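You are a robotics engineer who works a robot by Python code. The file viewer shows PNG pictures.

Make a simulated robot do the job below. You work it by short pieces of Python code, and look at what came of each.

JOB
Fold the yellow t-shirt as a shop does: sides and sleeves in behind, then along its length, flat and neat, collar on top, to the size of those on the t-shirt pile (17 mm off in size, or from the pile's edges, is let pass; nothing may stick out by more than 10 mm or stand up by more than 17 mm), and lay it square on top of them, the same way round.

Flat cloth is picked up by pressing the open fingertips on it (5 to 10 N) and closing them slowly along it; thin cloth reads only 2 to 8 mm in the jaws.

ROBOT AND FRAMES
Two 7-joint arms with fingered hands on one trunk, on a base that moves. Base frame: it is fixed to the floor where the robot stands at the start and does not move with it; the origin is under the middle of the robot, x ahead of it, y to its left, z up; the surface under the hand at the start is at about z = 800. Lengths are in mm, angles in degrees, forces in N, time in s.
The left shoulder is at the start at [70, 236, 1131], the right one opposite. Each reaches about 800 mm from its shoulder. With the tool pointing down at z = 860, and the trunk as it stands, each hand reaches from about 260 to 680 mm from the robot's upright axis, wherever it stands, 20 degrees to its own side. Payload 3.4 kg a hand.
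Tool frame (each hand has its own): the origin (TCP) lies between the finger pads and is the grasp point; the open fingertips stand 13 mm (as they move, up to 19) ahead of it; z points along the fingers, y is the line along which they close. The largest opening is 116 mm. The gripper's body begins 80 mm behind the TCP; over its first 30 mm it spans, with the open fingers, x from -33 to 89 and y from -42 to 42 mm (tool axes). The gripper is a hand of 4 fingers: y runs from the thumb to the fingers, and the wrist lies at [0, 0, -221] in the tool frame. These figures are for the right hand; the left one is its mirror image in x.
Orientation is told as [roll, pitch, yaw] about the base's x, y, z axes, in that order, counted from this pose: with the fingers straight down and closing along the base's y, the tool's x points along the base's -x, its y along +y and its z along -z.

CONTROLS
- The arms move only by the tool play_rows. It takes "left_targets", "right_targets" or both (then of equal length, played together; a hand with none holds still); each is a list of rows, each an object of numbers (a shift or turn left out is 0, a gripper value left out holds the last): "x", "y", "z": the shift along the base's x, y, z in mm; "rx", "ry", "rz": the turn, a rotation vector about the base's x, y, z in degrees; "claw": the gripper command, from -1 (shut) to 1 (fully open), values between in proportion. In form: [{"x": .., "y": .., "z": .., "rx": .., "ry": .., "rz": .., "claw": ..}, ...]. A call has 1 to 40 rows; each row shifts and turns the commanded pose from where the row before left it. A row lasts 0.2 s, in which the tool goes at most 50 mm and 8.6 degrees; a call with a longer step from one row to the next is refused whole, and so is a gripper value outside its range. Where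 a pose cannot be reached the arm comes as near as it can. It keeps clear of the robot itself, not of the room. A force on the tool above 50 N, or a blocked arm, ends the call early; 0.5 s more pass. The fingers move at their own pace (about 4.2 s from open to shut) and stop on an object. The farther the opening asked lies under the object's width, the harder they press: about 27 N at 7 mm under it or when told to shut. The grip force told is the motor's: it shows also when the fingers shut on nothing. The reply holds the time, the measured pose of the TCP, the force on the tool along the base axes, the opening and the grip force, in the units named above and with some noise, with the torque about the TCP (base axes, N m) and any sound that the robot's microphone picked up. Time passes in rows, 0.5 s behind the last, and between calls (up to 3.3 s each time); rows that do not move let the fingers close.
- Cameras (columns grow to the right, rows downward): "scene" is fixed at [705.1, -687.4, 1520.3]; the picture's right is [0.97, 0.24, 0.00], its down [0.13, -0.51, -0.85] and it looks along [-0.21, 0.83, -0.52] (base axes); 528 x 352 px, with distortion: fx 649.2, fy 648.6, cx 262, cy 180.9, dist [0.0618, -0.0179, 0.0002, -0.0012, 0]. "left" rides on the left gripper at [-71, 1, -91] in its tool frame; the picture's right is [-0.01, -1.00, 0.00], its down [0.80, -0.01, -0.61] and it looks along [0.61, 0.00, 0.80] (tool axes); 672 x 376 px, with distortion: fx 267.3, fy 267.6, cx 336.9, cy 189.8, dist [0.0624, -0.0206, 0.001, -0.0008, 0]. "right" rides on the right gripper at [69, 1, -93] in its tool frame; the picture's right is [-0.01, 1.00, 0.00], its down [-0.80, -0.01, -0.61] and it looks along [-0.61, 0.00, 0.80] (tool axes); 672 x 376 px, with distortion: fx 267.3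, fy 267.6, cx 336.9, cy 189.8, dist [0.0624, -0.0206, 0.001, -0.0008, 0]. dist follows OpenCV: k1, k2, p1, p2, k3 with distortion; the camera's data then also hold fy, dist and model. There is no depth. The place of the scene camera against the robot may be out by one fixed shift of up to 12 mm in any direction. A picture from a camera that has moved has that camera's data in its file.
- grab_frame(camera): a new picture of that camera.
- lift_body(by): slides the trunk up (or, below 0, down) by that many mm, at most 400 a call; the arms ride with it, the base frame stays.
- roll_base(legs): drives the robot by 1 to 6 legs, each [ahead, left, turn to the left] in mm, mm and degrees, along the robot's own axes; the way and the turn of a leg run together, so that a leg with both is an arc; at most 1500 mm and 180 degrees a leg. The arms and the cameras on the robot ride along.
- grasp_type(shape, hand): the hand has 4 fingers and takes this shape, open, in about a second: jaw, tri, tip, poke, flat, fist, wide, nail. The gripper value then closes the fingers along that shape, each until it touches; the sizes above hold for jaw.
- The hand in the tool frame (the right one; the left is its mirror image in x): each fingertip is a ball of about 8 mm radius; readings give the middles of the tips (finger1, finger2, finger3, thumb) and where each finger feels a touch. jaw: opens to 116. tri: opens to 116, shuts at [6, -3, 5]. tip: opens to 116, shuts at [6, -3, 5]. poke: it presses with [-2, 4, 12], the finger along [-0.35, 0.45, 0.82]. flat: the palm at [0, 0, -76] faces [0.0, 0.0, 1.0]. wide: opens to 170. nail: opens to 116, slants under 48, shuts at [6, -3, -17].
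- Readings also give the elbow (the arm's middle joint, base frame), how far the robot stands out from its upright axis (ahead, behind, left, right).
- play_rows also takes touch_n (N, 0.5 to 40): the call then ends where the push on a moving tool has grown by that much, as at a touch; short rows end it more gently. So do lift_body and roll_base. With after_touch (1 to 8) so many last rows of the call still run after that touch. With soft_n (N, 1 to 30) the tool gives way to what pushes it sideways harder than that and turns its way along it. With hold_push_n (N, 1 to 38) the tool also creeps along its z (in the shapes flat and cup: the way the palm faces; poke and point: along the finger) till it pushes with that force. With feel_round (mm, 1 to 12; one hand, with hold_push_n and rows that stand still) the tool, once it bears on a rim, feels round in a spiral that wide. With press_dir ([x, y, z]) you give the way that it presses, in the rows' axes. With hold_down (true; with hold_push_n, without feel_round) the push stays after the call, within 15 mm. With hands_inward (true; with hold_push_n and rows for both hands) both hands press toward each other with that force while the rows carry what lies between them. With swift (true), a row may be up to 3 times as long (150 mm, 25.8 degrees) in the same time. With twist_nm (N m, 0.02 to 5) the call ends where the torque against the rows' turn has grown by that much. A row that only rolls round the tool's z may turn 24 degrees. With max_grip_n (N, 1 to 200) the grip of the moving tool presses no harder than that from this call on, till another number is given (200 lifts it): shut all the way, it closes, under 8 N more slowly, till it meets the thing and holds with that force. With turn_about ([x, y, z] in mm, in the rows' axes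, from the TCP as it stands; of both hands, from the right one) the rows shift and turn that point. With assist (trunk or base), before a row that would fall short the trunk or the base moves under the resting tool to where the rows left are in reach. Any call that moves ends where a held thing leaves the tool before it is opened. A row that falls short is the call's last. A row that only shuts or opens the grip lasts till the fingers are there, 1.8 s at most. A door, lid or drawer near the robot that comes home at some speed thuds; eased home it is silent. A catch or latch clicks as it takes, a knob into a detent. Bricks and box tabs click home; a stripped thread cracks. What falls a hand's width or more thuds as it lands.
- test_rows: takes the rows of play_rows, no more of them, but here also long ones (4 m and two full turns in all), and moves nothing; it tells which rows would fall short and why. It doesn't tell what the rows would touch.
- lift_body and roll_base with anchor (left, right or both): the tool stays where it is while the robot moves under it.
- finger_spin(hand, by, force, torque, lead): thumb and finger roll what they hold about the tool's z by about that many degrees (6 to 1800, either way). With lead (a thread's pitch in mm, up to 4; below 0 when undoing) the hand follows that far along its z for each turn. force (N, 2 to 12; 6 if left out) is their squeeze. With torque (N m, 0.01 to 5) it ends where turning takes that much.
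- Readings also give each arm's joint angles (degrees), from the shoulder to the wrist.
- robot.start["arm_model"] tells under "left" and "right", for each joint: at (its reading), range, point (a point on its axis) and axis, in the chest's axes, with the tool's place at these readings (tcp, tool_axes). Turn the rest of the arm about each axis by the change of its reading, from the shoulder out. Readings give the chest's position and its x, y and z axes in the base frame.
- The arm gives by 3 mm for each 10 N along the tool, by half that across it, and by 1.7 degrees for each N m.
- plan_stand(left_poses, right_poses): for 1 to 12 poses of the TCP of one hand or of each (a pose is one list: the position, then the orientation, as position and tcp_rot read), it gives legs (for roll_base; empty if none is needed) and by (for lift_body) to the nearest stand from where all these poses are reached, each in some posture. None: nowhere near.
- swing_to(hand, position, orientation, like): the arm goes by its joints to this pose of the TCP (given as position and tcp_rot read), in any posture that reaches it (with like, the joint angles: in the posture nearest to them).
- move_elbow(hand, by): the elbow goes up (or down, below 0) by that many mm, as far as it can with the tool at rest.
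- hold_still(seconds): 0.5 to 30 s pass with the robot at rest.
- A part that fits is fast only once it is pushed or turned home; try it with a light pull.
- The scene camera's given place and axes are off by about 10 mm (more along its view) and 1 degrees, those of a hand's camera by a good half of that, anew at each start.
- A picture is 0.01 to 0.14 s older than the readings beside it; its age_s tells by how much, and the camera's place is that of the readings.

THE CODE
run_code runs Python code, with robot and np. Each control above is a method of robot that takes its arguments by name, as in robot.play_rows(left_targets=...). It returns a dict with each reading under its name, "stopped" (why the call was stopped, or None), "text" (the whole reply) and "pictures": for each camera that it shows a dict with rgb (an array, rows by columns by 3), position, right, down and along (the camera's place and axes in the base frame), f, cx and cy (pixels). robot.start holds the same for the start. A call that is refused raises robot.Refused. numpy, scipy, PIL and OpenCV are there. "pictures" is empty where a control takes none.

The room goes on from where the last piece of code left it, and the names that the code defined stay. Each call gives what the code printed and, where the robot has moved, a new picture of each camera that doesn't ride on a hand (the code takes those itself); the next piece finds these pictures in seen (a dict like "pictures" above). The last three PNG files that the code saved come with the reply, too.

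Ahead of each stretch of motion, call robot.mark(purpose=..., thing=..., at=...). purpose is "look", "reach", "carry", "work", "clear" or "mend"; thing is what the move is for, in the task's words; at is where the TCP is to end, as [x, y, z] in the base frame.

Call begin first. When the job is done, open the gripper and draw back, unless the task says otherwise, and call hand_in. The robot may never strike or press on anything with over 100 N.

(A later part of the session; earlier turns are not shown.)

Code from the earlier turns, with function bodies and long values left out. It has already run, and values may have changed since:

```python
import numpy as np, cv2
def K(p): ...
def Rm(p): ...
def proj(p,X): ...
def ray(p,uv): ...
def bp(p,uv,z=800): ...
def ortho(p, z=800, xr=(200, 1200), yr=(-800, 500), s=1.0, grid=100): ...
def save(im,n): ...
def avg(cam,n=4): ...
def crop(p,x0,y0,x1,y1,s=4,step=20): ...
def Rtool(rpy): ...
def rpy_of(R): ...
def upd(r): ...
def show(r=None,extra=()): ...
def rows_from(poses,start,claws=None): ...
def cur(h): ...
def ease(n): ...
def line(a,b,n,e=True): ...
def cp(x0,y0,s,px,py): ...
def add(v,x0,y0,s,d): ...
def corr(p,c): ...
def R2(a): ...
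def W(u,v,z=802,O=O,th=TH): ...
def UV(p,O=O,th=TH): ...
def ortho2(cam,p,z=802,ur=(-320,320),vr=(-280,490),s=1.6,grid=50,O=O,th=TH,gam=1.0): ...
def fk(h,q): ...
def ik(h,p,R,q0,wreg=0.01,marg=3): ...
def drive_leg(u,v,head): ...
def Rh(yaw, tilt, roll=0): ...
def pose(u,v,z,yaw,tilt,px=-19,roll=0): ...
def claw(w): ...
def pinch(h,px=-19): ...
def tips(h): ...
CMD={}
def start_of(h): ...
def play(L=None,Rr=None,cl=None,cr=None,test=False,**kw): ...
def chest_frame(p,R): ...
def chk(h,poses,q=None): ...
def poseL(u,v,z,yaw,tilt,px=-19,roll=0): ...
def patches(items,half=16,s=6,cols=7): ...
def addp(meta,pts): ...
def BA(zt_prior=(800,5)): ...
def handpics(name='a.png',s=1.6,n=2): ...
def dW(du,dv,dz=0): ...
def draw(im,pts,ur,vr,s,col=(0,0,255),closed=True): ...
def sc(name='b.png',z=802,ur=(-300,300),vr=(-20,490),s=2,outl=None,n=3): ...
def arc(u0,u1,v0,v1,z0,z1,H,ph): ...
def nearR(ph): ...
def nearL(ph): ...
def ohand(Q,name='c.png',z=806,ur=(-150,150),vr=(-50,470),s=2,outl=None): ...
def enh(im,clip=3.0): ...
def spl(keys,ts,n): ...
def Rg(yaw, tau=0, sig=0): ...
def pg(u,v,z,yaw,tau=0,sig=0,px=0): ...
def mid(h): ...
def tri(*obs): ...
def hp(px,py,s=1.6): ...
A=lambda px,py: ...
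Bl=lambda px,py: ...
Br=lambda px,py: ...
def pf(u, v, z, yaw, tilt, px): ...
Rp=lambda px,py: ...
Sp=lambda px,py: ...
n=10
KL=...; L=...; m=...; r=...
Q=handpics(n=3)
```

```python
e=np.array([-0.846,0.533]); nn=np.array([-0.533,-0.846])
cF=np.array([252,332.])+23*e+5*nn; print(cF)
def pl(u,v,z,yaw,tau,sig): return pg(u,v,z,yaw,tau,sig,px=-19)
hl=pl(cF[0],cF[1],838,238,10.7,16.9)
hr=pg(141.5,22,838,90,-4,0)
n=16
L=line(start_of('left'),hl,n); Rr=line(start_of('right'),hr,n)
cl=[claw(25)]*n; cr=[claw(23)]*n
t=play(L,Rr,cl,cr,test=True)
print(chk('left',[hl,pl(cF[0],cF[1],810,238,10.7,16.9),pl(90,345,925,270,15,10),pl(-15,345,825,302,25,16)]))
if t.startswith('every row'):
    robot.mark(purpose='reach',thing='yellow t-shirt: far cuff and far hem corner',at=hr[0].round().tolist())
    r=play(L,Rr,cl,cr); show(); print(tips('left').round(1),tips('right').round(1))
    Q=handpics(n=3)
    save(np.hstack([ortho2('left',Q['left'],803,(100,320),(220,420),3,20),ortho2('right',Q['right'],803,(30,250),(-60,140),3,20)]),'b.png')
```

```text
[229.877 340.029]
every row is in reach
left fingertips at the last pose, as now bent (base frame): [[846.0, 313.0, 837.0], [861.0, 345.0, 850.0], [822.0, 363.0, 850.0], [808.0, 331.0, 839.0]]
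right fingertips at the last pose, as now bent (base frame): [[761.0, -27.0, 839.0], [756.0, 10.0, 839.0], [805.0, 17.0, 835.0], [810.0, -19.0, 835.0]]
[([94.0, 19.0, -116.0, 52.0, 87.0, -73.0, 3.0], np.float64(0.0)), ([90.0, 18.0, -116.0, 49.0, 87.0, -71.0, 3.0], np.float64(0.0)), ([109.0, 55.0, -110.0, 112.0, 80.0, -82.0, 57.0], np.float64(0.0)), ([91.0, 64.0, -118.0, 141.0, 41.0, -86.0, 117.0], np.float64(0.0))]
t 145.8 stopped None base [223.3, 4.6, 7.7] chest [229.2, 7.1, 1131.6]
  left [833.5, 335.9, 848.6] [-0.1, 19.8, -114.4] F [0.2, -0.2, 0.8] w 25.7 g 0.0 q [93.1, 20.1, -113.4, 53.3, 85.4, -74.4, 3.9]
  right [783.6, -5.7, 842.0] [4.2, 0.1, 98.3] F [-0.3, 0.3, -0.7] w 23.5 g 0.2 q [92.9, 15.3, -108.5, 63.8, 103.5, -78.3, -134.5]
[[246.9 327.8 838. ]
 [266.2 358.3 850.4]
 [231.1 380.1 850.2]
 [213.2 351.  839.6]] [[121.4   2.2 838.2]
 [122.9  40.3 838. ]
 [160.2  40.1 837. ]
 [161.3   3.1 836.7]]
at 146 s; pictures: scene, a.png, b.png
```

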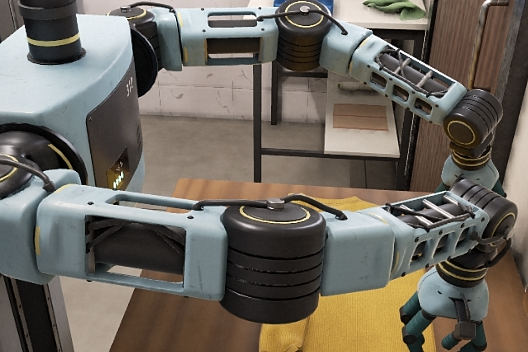

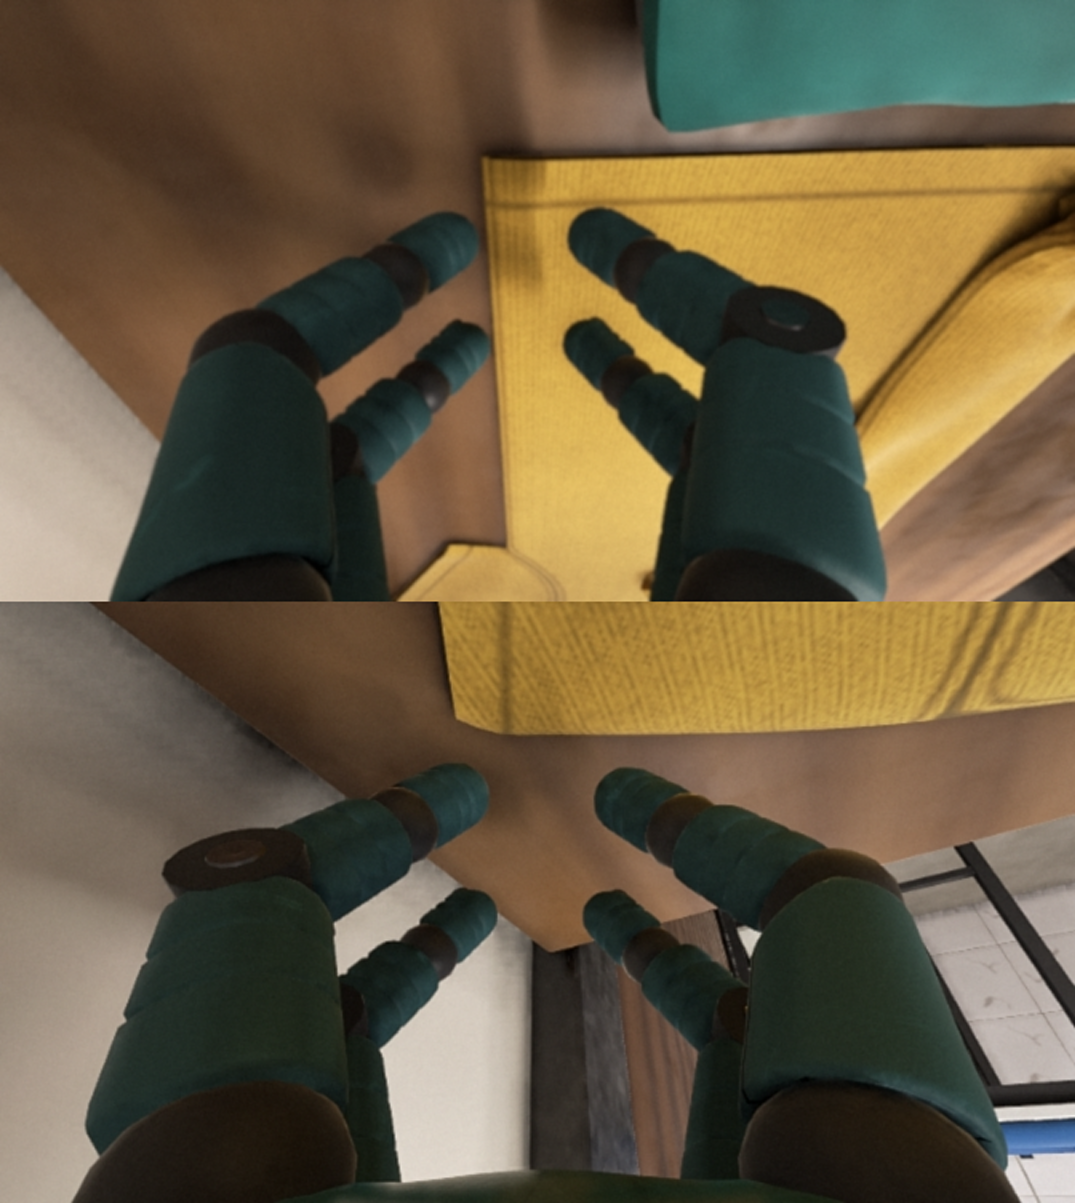

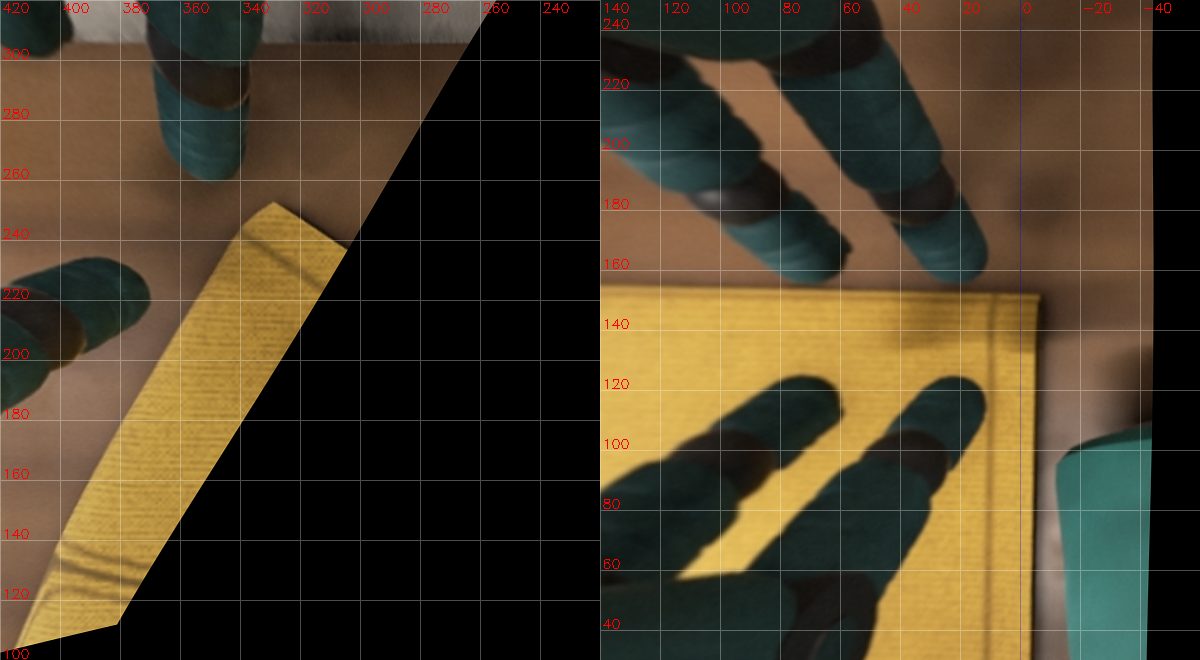

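```python
cF=cF-1.0*nn
L=line(start_of('left'),pl(cF[0],cF[1],813,238,10.7,16.9),5); Rr=line(start_of('right'),pg(144,23,813,90,-4,0),5)
r=play(L,Rr); show()
r=play([L[-1]]*6,[Rr[-1]]*6,hold_push_n=6,press_dir=[0,0,-1]); show(); print(tips('left').round(1),tips('right').round(1))
Q=handpics(n=2,name='b.png')
ws=[20,15,10,5,0,0,0,0]
rl=[dict(claw=claw(w),**(dW(*(2.5*e)) if i<5 else {})) for i,w in enumerate(ws)]
rr=[dict(claw=claw(max(w-1,0)),**(dW(-2.3,0) if i<5 else {})) for i,w in enumerate(ws)]
if r['stopped'] is None:
    r=upd(robot.play_rows(left_targets=rl,right_targets=rr,hold_push_n=6,press_dir=[0,0,-1])); CMD.clear()
    show(); print(tips('left').round(1),tips('right').round(1))
    Q=handpics(n=2)
```

```text
t 147.3 stopped None base [223.3, 4.6, 7.7] chest [229.2, 7.1, 1131.6]
  left [834.3, 336.5, 823.2] [0.0, 19.8, -114.3] F [0.2, 1.1, 1.1] w 25.7 g 0.1 q [89.9, 18.9, -113.4, 50.7, 84.3, -72.1, 3.8]
  right [785.9, -3.9, 816.7] [4.2, 0.1, 98.3] F [0.0, 0.2, -0.3] w 23.5 g 0.2 q [89.7, 13.7, -108.7, 60.7, 102.1, -76.4, -135.6]
t 149.1 stopped None base [223.3, 4.6, 7.7] chest [227.0, 6.6, 1131.7]
  left [834.3, 336.3, 821.1] [0.3, 19.8, -114.2] F [1.0, 1.8, 8.2] w 24.5 g 0.0 q [89.4, 18.6, -113.2, 49.7, 84.2, -71.6, 3.5]
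  right [786.4, -4.1, 815.0] [3.8, 0.1, 98.2] F [-0.3, -0.5, 6.5] w 21.8 g 0.1 q [89.3, 13.4, -108.7, 60.0, 101.7, -76.2, -135.8]
[[248.2 328.6 809. ]
 [267.  358.7 823. ]
 [231.9 380.4 822.6]
 [213.1 351.8 810.8]] [[124.4   3.5 811. ]
 [126.   41.6 810.8]
 [163.7  41.6 808.3]
 [164.4   4.5 809.1]]
t 150.8 stopped None base [223.3, 4.6, 7.7] chest [227.9, 6.5, 1131.7]
  left [823.0, 341.1, 818.5] [0.2, 19.8, -114.2] F [2.3, -0.5, 6.7] w 11.1 g 26.6 q [90.3, 22.1, -113.7, 55.8, 83.0, -71.5, 6.2]
  right [774.8, -5.8, 811.3] [4.0, 0.0, 98.2] F [1.4, 0.4, 5.6] w 14.5 g 27.0 q [89.5, 15.6, -108.8, 64.8, 100.8, -75.3, -133.2]
[[226.2 340.9 811.5]
 [243.2 372.6 824.1]
 [234.  378.3 824. ]
 [214.  349.4 810.7]] [[127.4   3.2 810.9]
 [126.3  41.6 810.6]
 [142.   41.8 809.5]
 [142.8   3.7 808.9]]
at 152 s; pictures: scene, b.png, a.png
```

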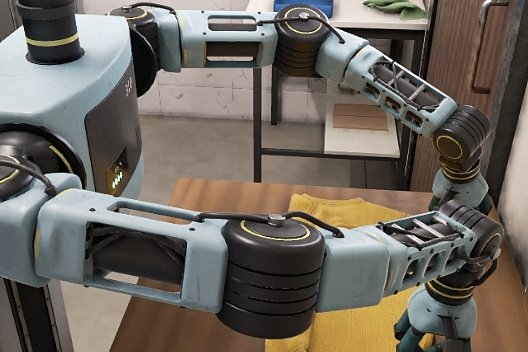

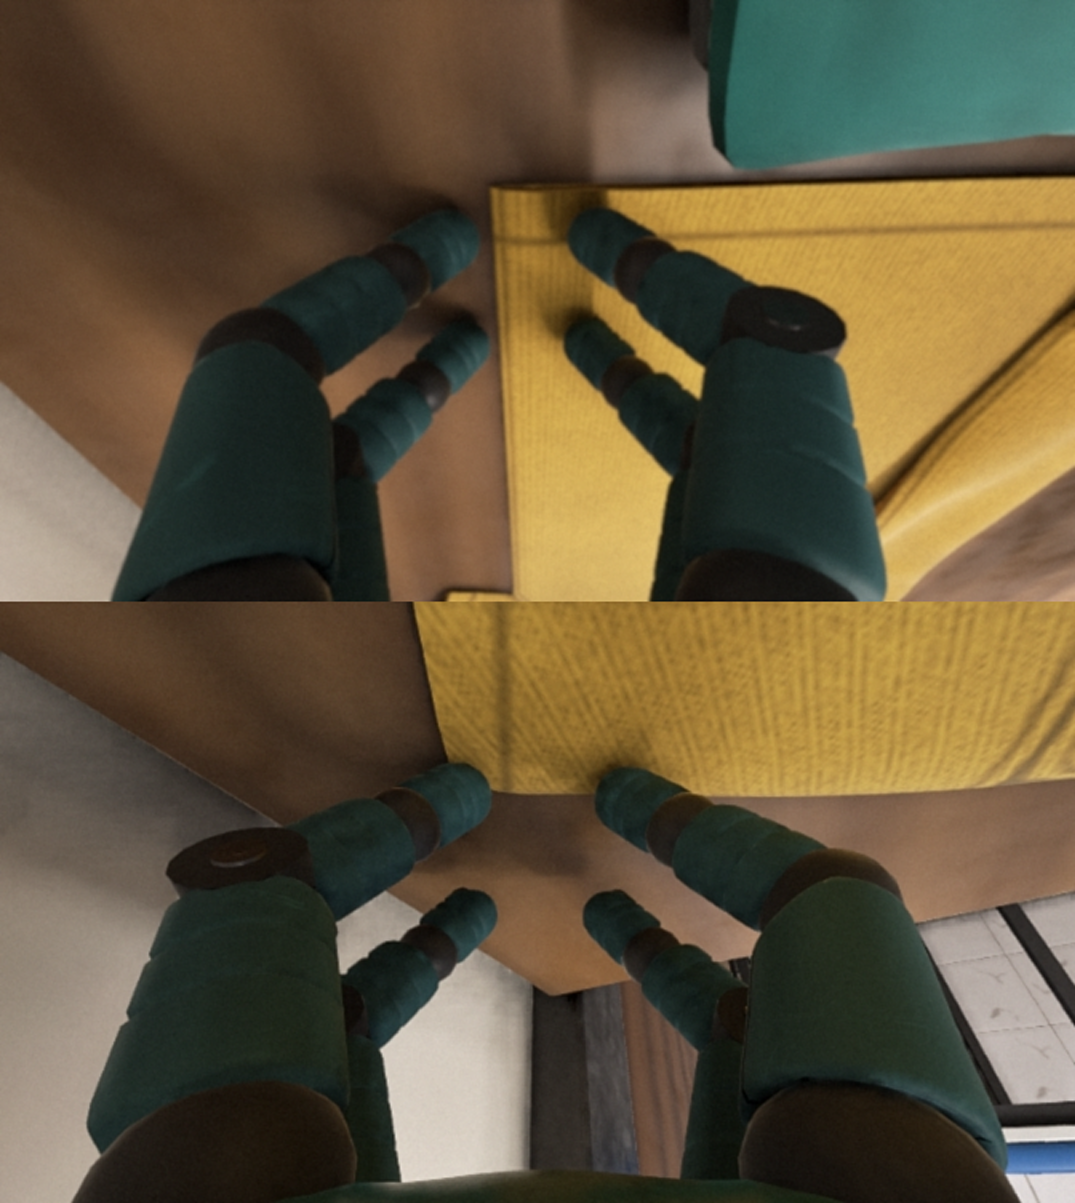

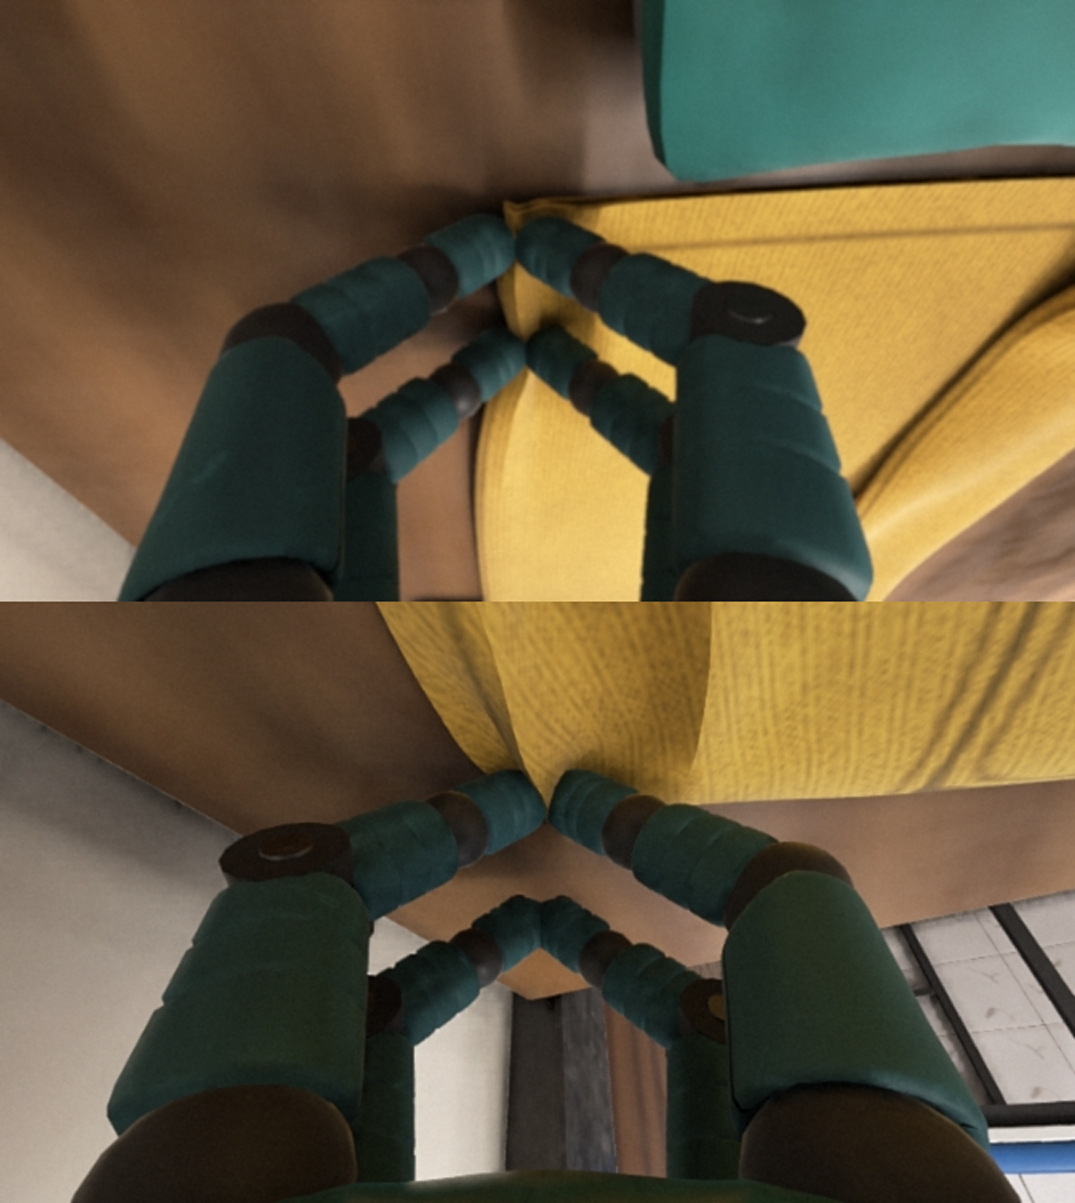

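```python
ml=pinch('left',-19); mr=pinch('right',0); print(ml,mr)
KL=[(220,345,809,238,10.7,16.9),(208,345,838,243,10,16),(178,345,878,253,9,14),(138,345,910,263,10,12),(98,345,926,272,13,10)]
KR=[(134.5,22.5,806,90,-4,0),(129,22.5,822,90,-3,0),(117,22.5,838,90,1,0),(101,22.5,850,90,7,0),(85,22.5,855,90,13,0)]
n=13
L=[pl(*k) for k in spl(KL,range(5),n)]; Rr=[pg(*k) for k in spl(KR,range(5),n)]
t=play(L,Rr,test=True)
if t.startswith('every row'):
    robot.mark(purpose='work',thing='yellow t-shirt: fold far side and sleeve in',at=W(40,22,825).round().tolist())
    r=play(L,Rr); show()
    Q=handpics(n=3); S1=sc(); ohand(Q,ur=(-120,220),z=804,s=1.8)
```

```text
[220.29650668 345.65866088 807.35960433] [133.11052752  22.39222455 806.31217975]
every row is in reach
left fingertips at the last pose, as now bent (base frame): [[700.0, 310.0, 929.0], [692.0, 346.0, 935.0], [682.0, 345.0, 932.0], [686.0, 309.0, 925.0]]
right fingertips at the last pose, as now bent (base frame): [[722.0, -32.0, 855.0], [716.0, 6.0, 855.0], [730.0, 8.0, 859.0], [737.0, -30.0, 858.0]]
t 155.5 stopped None base [223.3, 4.6, 7.7] chest [228.3, 7.3, 1130.9]
  left [689.9, 327.4, 930.9] [13.2, 9.7, -79.2] F [0.1, 0.9, 1.2] w 8.7 g 12.1 q [108.2, 53.6, -109.0, 108.9, 82.2, -83.4, 57.0]
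  right [725.4, -12.4, 857.8] [-12.5, -0.1, 97.7] F [-1.3, 0.3, 0.6] w 13.8 g 27.5 q [101.5, 29.7, -112.9, 103.0, 83.4, -67.2, -105.1]
at 158 s; pictures: scene, a.png, b.png, c.png
```

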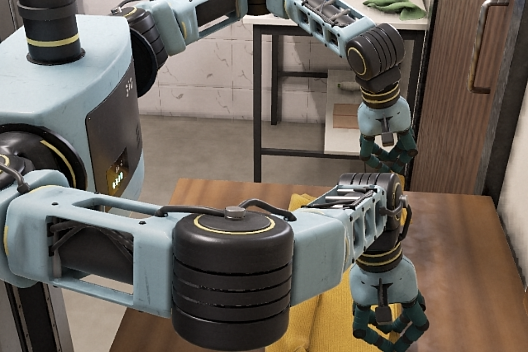

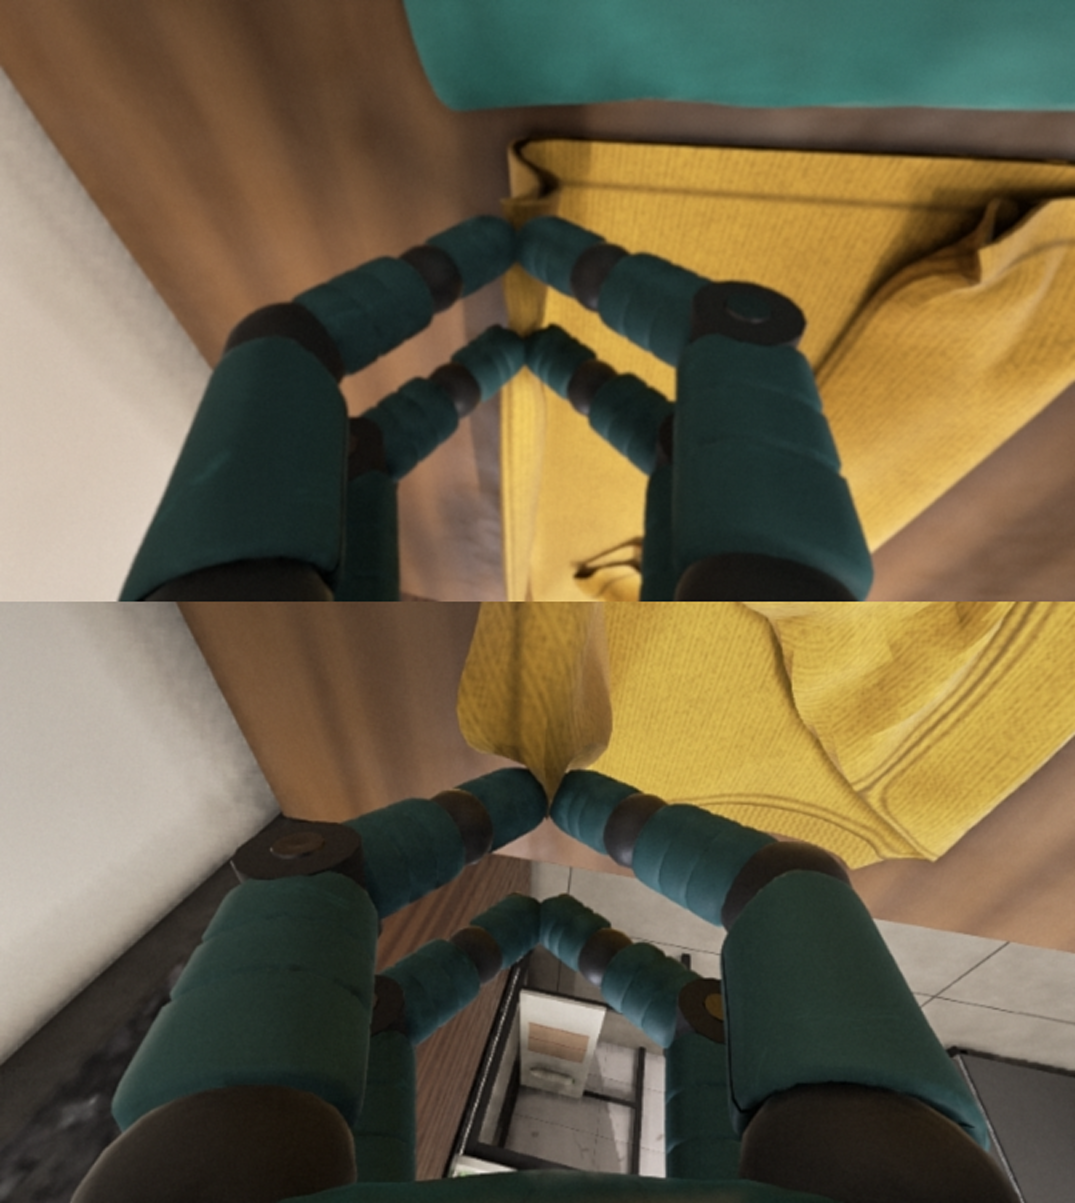

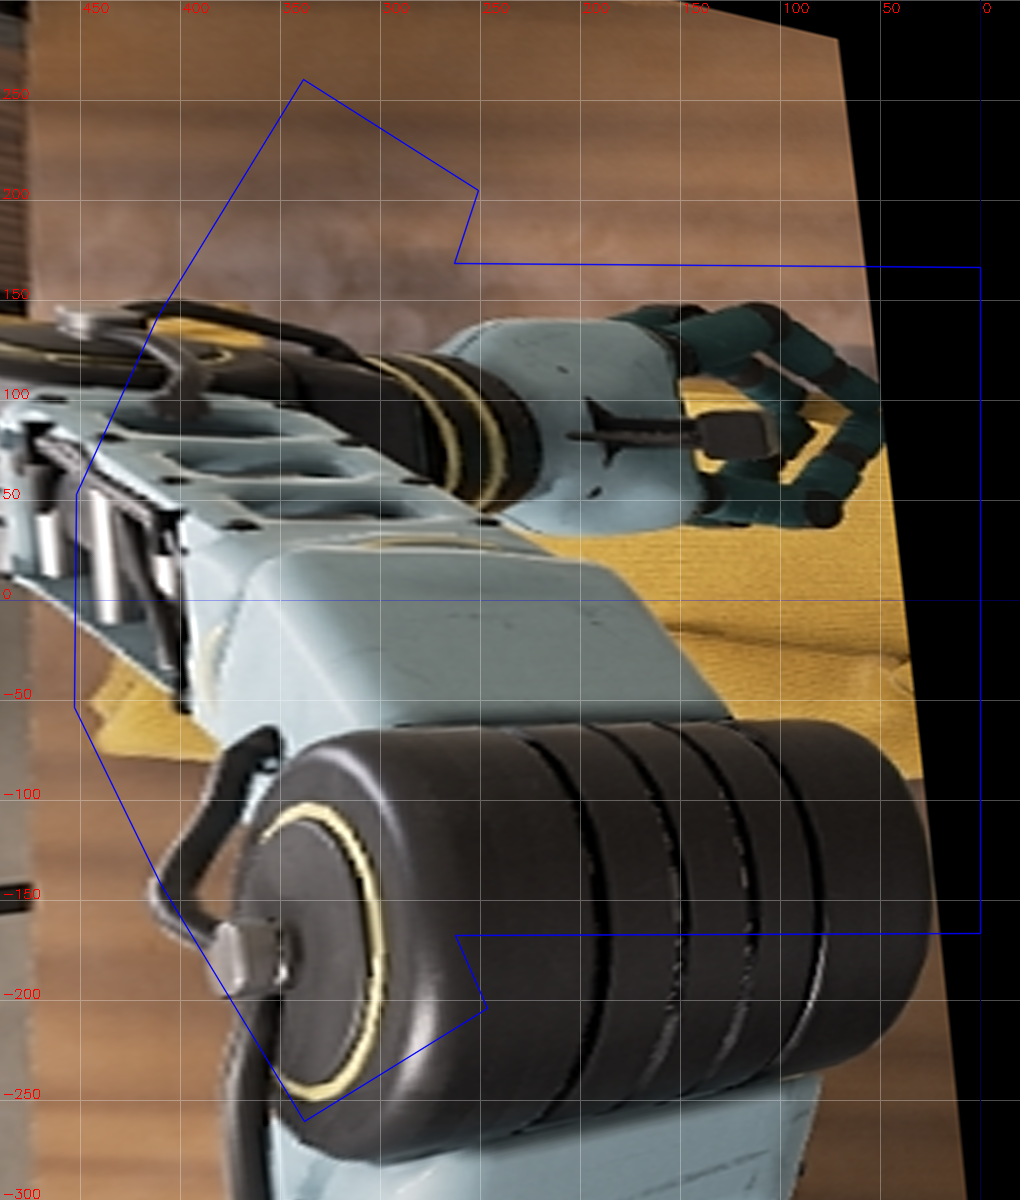

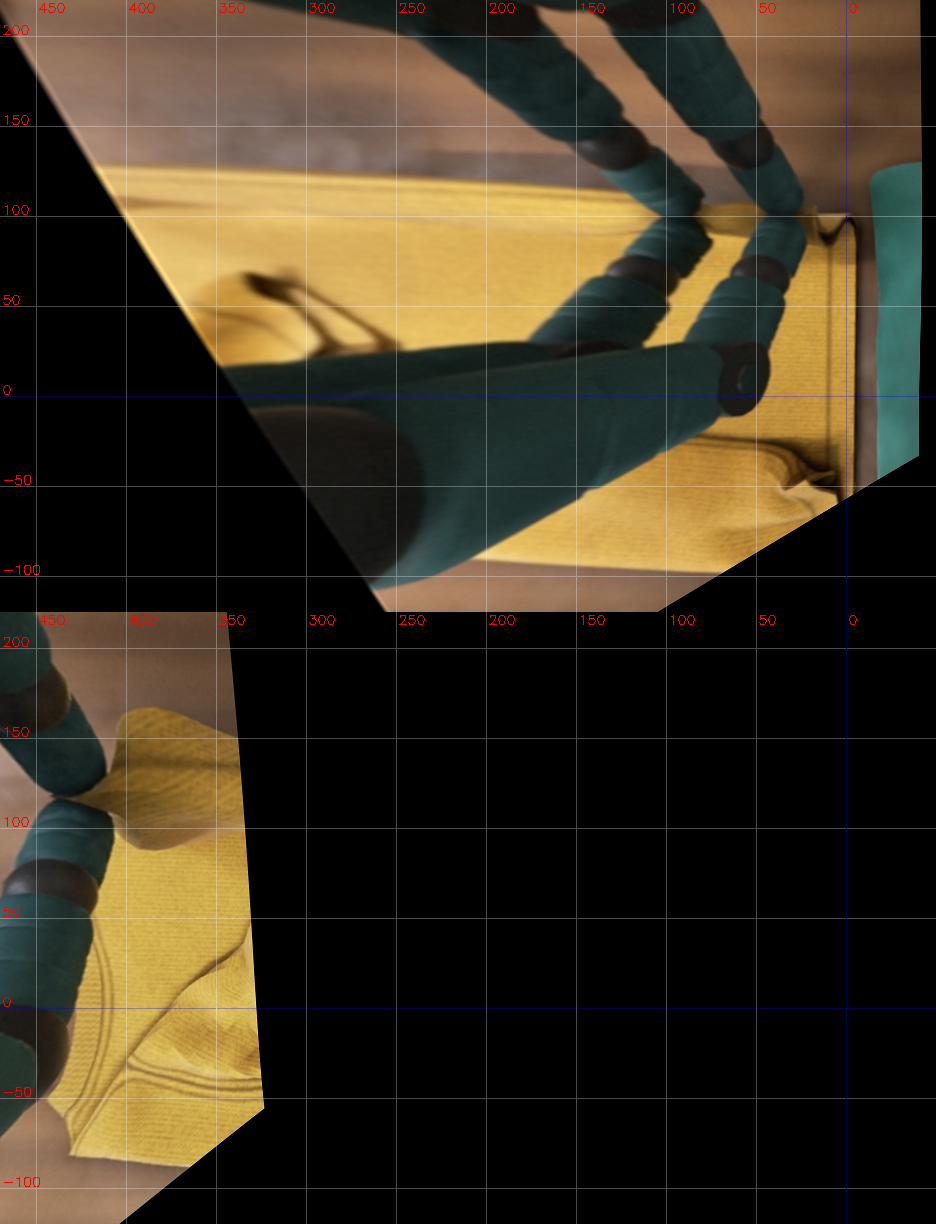

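```python
KL=[(98,345,926,272,13,10),(62,345,910,283,18,12),(32,345,878,294,22,14),(16,345,846,302,24,15)]
KR=[(85,22.5,855,90,13,0),(73,22.5,850,90,21,0),(64,22.5,841,90,28,0),(59,22.5,832,90,33,0)]
n=12
L=[pl(*k) for k in spl(KL,range(4),n)]; Rr=[pg(*k) for k in spl(KR,range(4),n)]
t=play(L,Rr,test=True)
if t.startswith('every row'):
    r=play(L,Rr); show()
    Q=handpics(n=3); S1=sc(); ohand(Q,ur=(-120,220),z=806,s=1.8)
```

```text
every row is in reach
left fingertips at the last pose, as now bent (base frame): [[616.0, 301.0, 849.0], [591.0, 329.0, 848.0], [584.0, 323.0, 843.0], [606.0, 293.0, 841.0]]
right fingertips at the last pose, as now bent (base frame): [[696.0, -35.0, 830.0], [690.0, 2.0, 830.0], [703.0, 4.0, 837.0], [708.0, -34.0, 838.0]]
t 164.2 stopped None base [223.3, 4.6, 7.7] chest [227.6, 7.2, 1131.6]
  left [598.9, 311.5, 847.7] [27.7, 0.1, -50.4] F [0.5, 1.0, 2.0] w 8.2 g 12.5 q [100.1, 62.3, -120.1, 136.3, 50.7, -81.7, 112.9]
  right [697.9, -16.1, 834.1] [-32.7, -0.2, 97.9] F [-2.5, 0.4, 1.3] w 11.9 g 26.5 q [99.7, 31.5, -121.0, 122.2, 47.2, -67.9, -75.0]
at 166 s; pictures: scene, a.png, b.png, c.png
```

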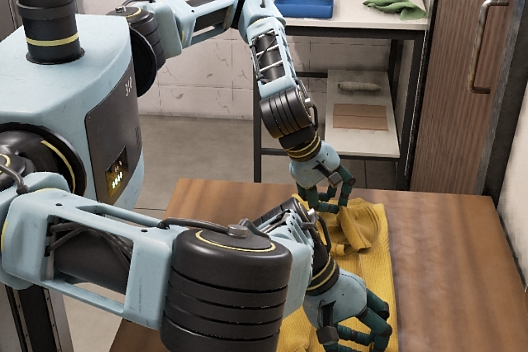

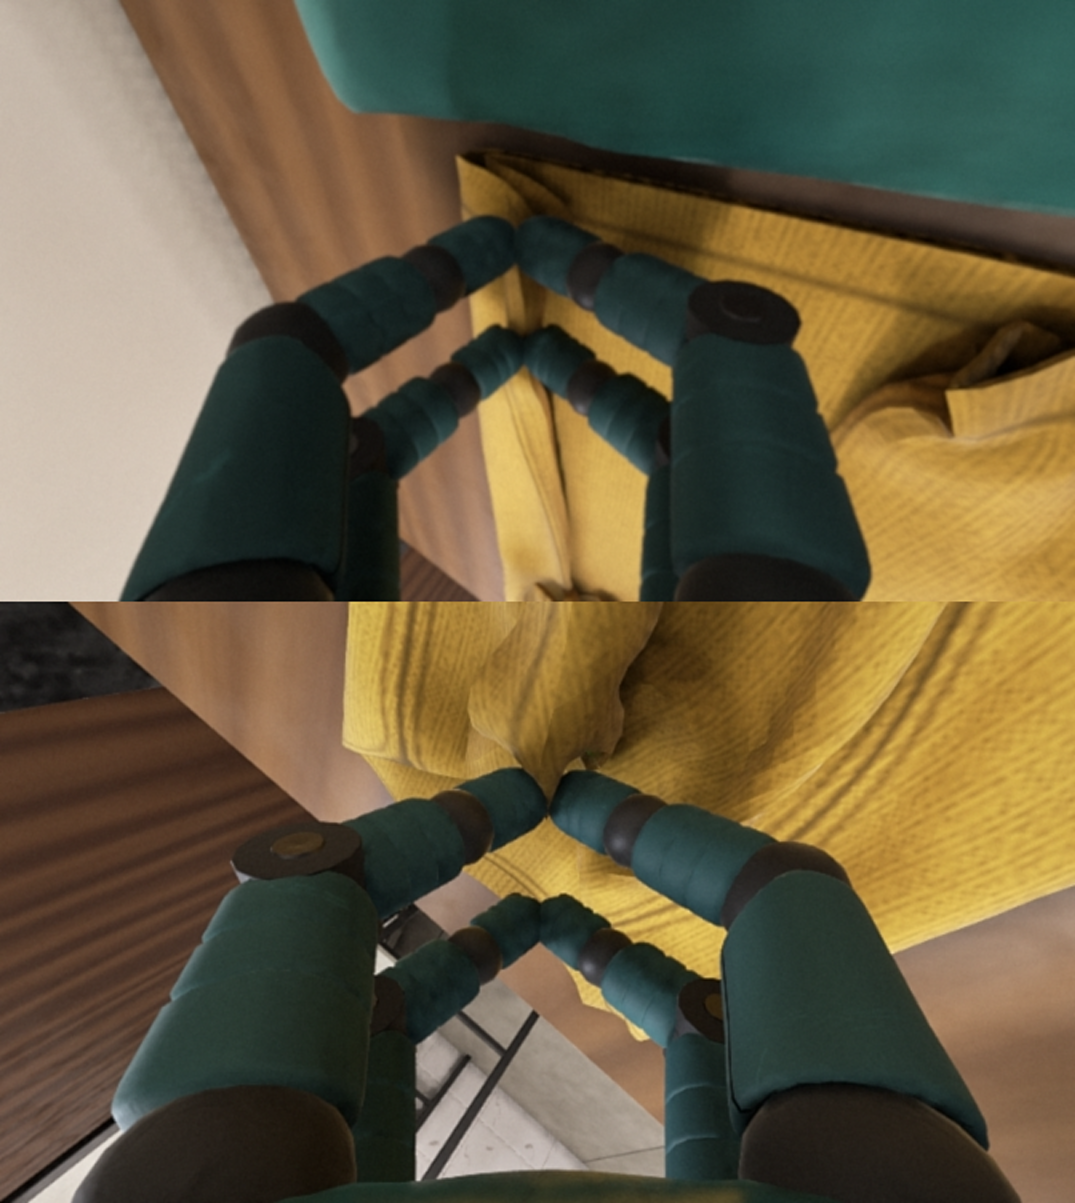

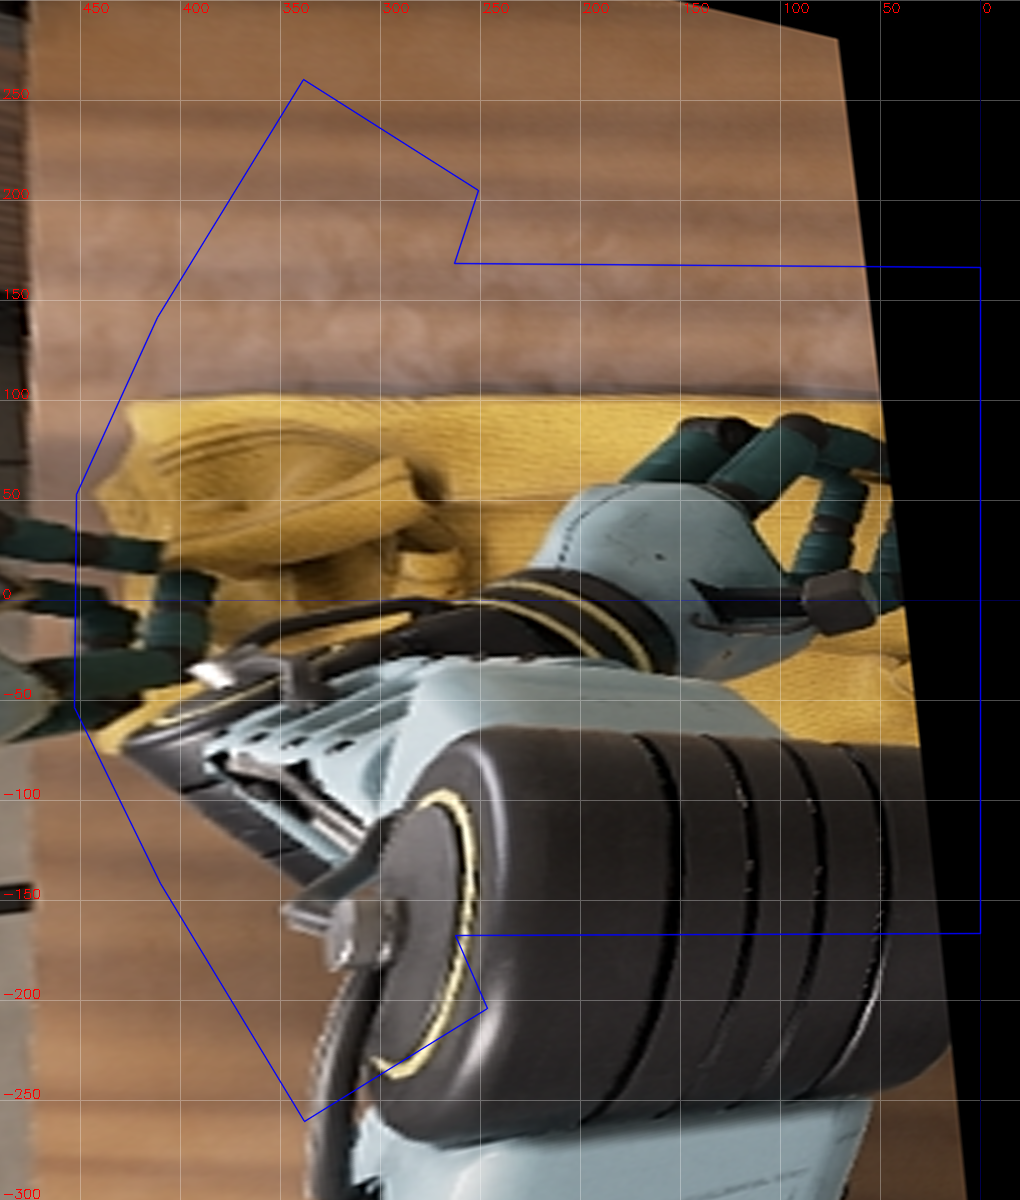

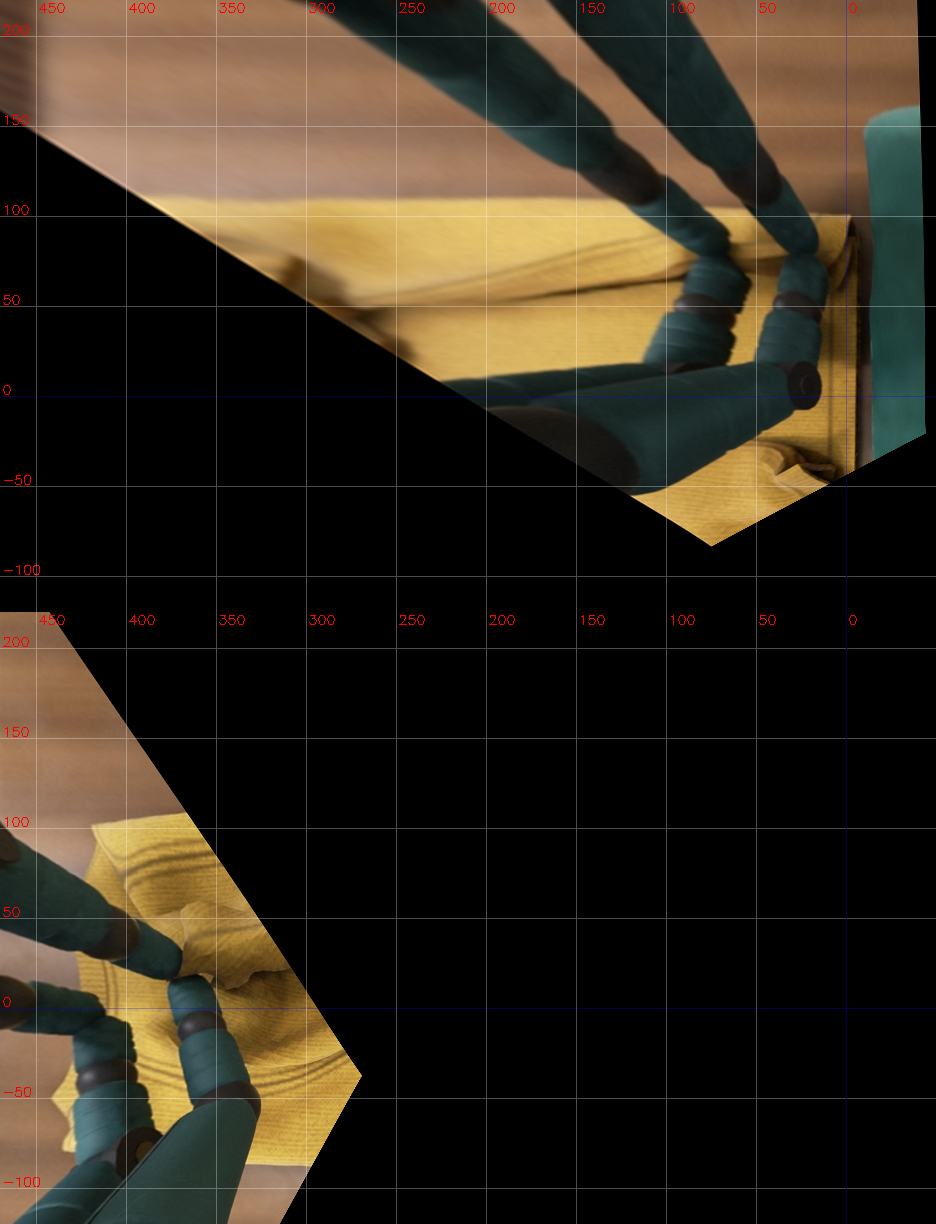

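```python
KL=[(16,345,846,302,24,15),(7,343,833,302,16,10),(4,342,827,302,4,2.5)]
KR=[(59,22.5,832,90,33,0),(54,22.5,824,90,20,0),(53,22.5,819,90,5,0)]
L=[pl(*k) for k in spl(KL,range(3),6)]; Rr=[pg(*k) for k in spl(KR,range(3),6)]
L+=[L[-1]]*3; Rr+=[Rr[-1]]*3
KL=[(4,342,827,302,4,2.5),(-14,331,828,302,-6,-4),(-34,318,829,302,-8,-5),(-48,310,850,302,-5,-3),(-20,305,900,302,0,0)]
KR=[(53,22.5,819,90,5,0),(37,22.5,820,90,-7,0),(17,22.5,820,90,-9,0),(4,23,842,90,-5,0),(15,25,895,90,0,0)]
L+=[pl(*k) for k in spl(KL,[0,1,2,3,4.3],15)]; Rr+=[pg(*k) for k in spl(KR,[0,1,2,3,4.3],15)]
cl=[None]*6+[claw(14)]*14+[claw(40)]*4
t=play(L,Rr,cl,cl,test=True)
if t.startswith('every row'):
    robot.mark(purpose='clear',thing='yellow t-shirt: far flap',at=Rr[-1][0].round().tolist())
    r=play(L,Rr,cl,cl); show()
    Q=handpics(n=3); S1=sc(); ohand(Q,ur=(-130,150),z=808,s=2)
```

```text
every row is in reach
left fingertips at the last pose, as now bent (base frame): [[588.0, 258.0, 899.0], [563.0, 286.0, 900.0], [554.0, 279.0, 900.0], [576.0, 249.0, 899.0]]
right fingertips at the last pose, as now bent (base frame): [[654.0, -38.0, 897.0], [647.0, -1.0, 896.0], [662.0, 1.0, 896.0], [667.0, -36.0, 896.0]]
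t 175.6 stopped None base [223.3, 4.6, 7.7] chest [227.7, 7.3, 1131.6]
  left [570.6, 268.8, 902.4] [-0.3, 0.0, -50.4] F [-0.5, 0.8, -0.1] w 38.8 g 0.0 q [106.5, 63.4, -109.0, 127.8, 93.4, -82.1, 94.8]
  right [656.2, -18.9, 897.7] [0.0, 0.0, 97.8] F [-0.4, -0.6, -0.6] w 40.5 g 0.1 q [105.2, 32.2, -108.5, 108.9, 99.0, -76.3, -106.6]
at 176 s; pictures: scene, a.png, b.png, c.png
```

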